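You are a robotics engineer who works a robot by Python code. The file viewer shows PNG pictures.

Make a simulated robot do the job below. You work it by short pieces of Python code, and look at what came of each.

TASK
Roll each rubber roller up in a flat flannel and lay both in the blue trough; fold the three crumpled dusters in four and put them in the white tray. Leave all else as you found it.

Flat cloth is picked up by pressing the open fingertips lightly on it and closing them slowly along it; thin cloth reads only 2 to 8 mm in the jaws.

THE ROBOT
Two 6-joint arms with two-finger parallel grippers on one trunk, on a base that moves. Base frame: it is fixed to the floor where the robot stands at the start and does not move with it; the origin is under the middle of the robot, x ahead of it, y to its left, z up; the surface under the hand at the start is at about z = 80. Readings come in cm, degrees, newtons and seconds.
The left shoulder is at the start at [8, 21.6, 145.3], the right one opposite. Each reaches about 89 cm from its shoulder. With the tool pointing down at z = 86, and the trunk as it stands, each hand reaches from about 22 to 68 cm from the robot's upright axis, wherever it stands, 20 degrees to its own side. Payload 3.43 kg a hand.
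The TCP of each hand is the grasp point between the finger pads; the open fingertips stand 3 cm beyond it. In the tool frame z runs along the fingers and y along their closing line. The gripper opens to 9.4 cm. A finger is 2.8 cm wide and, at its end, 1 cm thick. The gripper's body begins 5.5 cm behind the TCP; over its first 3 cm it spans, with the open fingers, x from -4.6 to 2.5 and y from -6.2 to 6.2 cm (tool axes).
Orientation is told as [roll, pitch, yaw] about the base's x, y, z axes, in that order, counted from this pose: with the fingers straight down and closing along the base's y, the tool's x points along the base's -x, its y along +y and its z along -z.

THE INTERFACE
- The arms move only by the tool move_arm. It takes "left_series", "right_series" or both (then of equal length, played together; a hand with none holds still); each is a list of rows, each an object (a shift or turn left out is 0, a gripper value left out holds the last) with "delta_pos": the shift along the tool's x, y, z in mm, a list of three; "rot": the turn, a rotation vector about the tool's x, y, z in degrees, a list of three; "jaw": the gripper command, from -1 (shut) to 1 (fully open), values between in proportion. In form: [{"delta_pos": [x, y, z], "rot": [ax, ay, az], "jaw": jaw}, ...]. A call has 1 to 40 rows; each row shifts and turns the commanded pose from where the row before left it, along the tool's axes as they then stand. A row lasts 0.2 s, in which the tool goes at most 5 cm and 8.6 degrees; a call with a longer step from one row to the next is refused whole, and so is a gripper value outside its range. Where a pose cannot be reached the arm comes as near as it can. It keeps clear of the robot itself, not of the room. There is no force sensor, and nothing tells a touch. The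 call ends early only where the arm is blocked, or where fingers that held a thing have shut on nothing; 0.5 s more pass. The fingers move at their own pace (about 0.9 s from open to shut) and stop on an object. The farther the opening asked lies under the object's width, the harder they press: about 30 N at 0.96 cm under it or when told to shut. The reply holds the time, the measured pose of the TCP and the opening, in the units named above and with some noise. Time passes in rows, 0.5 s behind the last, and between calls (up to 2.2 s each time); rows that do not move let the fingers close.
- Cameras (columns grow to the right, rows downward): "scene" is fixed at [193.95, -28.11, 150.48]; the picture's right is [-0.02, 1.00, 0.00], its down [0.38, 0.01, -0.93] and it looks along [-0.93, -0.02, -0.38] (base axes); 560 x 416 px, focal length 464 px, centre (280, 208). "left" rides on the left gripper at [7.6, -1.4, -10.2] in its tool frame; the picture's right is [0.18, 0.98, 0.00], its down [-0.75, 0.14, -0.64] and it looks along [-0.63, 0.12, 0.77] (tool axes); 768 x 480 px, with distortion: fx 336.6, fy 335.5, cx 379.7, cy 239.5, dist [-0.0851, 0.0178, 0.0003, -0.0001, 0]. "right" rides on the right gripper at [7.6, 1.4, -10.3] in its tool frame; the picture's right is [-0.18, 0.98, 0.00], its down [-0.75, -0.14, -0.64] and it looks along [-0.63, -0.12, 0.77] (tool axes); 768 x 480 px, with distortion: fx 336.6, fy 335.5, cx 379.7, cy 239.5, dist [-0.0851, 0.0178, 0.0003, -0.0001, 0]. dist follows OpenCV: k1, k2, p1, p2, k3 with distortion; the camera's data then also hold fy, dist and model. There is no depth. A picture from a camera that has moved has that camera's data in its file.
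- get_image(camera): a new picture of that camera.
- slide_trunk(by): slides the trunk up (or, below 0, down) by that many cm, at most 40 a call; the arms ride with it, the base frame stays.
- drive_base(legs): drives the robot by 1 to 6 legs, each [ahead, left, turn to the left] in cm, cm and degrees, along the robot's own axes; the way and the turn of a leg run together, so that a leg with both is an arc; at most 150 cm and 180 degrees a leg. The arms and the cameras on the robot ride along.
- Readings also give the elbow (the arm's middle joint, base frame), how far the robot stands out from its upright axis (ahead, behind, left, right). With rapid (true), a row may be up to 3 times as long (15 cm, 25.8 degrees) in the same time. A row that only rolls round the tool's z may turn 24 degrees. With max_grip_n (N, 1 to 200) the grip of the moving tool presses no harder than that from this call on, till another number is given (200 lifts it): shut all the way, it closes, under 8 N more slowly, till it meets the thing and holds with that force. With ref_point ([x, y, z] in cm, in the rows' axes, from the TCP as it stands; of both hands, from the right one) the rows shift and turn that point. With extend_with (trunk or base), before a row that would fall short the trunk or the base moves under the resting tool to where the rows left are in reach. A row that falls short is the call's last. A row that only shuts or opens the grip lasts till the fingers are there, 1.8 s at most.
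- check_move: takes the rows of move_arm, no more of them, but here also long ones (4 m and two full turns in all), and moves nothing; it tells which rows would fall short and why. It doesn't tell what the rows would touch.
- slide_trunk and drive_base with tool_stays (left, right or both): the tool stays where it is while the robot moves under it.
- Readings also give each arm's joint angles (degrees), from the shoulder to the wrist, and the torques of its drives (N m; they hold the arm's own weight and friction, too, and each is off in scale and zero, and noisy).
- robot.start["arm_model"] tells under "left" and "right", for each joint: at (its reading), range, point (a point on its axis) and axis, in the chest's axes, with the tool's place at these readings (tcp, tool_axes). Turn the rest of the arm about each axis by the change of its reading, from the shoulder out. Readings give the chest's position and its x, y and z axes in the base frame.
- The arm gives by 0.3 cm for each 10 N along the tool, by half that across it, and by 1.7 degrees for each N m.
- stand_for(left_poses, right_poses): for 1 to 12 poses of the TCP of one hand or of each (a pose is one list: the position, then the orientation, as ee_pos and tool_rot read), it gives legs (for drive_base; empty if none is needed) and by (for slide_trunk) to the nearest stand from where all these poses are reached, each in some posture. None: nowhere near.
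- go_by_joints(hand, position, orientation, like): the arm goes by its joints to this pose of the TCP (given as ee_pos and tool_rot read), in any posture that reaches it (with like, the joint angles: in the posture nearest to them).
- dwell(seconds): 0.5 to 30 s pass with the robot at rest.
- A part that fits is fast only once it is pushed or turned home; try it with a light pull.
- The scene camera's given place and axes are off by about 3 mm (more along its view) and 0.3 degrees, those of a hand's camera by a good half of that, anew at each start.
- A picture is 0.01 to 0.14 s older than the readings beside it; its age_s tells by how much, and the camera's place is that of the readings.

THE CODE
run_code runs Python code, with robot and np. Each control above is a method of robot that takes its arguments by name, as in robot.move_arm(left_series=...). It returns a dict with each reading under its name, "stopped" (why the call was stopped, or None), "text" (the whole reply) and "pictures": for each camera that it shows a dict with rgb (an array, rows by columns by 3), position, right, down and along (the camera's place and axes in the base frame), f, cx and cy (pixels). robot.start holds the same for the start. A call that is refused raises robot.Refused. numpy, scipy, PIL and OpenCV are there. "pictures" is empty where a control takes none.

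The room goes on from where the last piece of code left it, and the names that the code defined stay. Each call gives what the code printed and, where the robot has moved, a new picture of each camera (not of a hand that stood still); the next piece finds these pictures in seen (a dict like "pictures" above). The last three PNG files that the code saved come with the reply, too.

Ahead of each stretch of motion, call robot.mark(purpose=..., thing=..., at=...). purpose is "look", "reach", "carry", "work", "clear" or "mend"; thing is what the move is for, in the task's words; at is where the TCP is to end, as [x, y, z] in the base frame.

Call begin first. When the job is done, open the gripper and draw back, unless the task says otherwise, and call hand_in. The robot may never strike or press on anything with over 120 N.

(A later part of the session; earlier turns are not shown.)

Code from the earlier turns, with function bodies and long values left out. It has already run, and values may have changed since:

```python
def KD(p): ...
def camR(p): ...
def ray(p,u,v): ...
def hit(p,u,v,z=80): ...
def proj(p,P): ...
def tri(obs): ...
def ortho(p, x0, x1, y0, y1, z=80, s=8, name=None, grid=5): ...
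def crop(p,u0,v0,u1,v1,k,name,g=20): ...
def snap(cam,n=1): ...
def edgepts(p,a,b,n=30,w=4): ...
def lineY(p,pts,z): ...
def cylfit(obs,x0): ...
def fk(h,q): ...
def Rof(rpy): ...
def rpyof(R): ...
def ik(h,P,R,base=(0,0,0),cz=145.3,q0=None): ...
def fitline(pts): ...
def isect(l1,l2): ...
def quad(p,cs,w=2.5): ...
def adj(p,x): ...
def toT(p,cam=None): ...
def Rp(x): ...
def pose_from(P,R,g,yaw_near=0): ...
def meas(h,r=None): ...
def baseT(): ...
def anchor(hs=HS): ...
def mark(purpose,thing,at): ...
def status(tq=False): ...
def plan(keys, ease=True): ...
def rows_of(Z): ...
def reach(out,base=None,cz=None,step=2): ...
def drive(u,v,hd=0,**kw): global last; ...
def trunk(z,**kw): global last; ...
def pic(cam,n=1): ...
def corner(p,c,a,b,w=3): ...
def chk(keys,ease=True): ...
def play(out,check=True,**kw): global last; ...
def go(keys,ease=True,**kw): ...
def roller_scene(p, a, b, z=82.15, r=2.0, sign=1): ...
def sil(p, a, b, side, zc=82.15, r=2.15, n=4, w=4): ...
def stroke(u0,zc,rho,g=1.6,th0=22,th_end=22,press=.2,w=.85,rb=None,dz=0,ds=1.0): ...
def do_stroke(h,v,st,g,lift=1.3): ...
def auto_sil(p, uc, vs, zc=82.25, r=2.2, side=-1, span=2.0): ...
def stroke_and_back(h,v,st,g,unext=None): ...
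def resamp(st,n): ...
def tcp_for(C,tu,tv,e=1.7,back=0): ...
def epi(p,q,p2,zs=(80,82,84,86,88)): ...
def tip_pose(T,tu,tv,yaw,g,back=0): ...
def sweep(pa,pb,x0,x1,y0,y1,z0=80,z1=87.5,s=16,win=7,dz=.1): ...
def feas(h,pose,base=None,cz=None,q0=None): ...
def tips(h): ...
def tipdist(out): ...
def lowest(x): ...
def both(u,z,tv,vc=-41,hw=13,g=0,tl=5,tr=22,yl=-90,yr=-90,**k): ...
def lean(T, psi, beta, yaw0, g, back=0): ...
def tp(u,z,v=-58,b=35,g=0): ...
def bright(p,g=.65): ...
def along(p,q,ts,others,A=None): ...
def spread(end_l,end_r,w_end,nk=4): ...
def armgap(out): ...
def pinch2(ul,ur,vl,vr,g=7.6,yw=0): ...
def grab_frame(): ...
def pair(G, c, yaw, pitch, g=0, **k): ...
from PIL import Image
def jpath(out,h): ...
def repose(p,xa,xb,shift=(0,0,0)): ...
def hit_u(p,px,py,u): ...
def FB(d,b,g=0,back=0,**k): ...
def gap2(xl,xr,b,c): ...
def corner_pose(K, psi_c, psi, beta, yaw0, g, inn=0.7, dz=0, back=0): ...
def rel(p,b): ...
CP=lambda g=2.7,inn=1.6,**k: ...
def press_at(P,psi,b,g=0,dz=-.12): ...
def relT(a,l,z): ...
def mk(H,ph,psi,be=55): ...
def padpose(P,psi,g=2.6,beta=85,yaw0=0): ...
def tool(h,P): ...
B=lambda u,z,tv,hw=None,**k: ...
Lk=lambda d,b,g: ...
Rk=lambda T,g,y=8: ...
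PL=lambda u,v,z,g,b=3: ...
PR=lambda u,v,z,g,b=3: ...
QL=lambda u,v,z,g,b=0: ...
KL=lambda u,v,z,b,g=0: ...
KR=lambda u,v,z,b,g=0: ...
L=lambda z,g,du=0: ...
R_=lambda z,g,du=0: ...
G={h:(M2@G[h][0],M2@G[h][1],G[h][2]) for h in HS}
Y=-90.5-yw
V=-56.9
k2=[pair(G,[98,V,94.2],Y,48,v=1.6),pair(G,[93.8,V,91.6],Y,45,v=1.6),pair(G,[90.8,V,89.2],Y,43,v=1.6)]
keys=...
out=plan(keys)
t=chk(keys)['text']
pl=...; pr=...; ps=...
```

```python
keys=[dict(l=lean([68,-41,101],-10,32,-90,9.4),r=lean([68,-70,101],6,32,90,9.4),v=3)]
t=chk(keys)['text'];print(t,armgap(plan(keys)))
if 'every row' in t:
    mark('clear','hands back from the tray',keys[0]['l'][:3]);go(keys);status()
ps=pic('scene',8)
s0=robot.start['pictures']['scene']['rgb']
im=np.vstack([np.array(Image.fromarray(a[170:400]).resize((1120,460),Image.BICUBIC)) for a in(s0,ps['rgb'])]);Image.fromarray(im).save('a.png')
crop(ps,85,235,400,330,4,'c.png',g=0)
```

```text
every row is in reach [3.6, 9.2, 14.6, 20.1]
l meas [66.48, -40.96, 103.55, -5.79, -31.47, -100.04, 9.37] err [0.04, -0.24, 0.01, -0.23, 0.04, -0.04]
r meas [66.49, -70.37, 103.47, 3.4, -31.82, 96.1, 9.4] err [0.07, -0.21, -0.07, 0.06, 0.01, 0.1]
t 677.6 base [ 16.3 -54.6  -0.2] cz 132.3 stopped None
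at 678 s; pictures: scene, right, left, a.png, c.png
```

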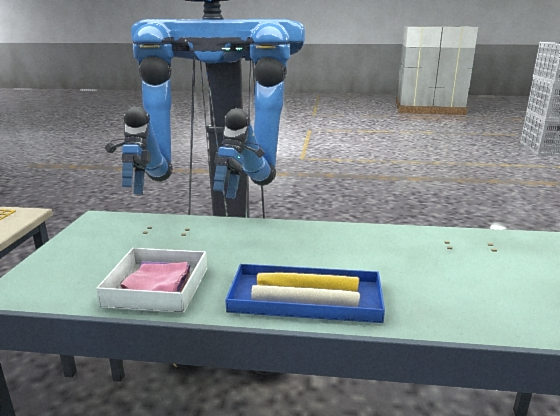

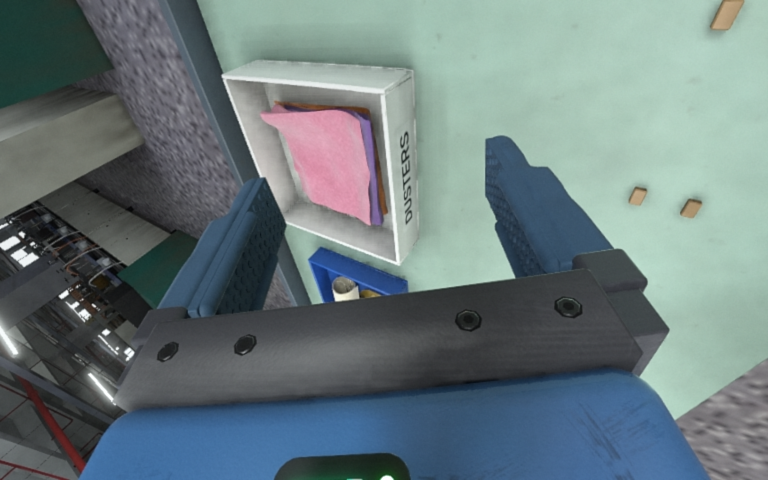

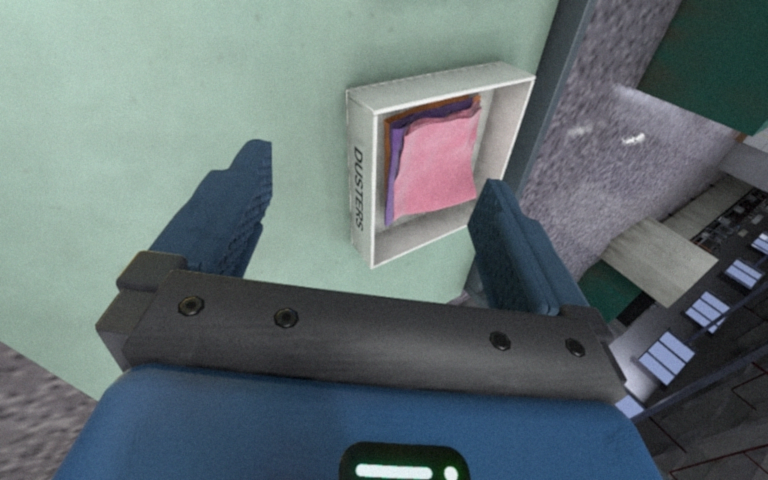

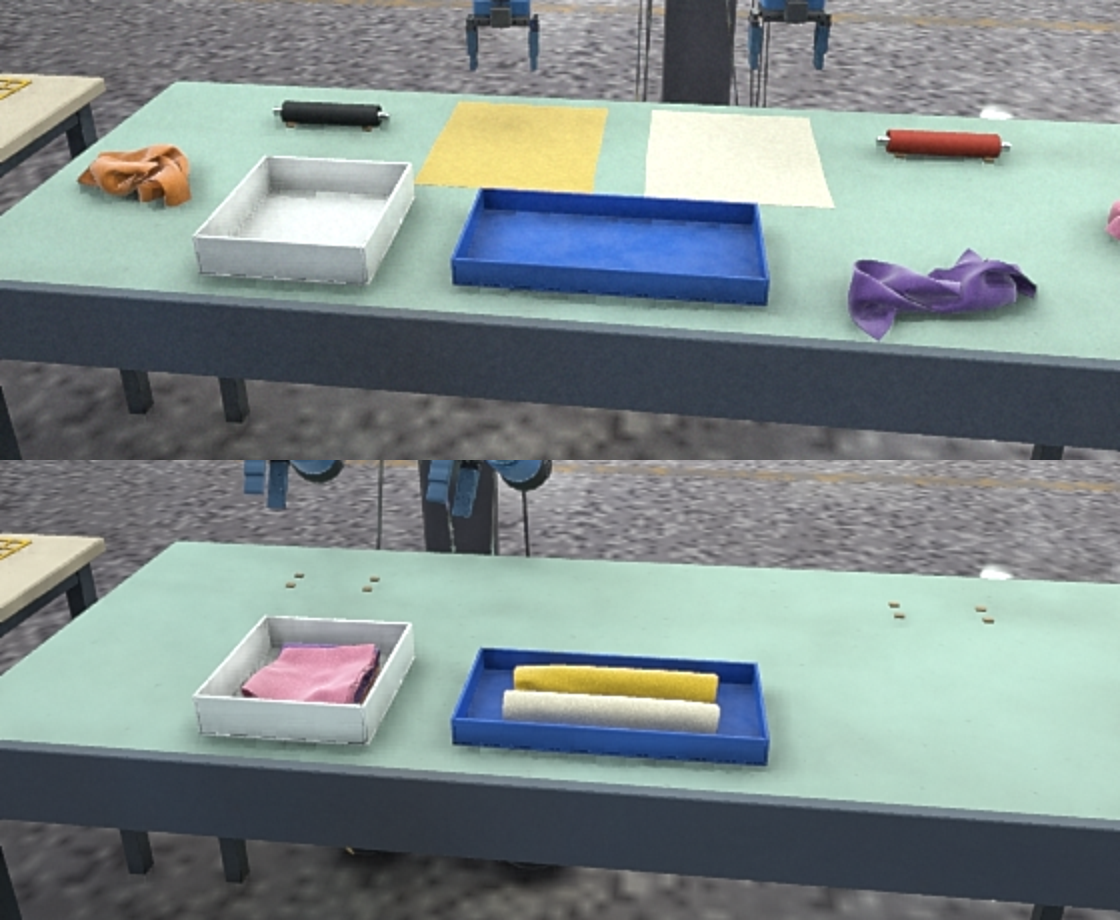

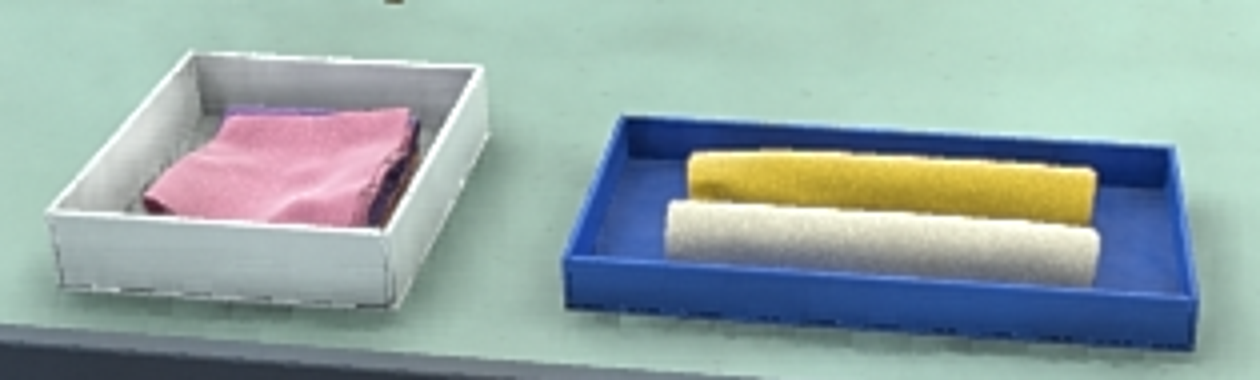

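Request:
hand_in()

```text
Handed in.
```

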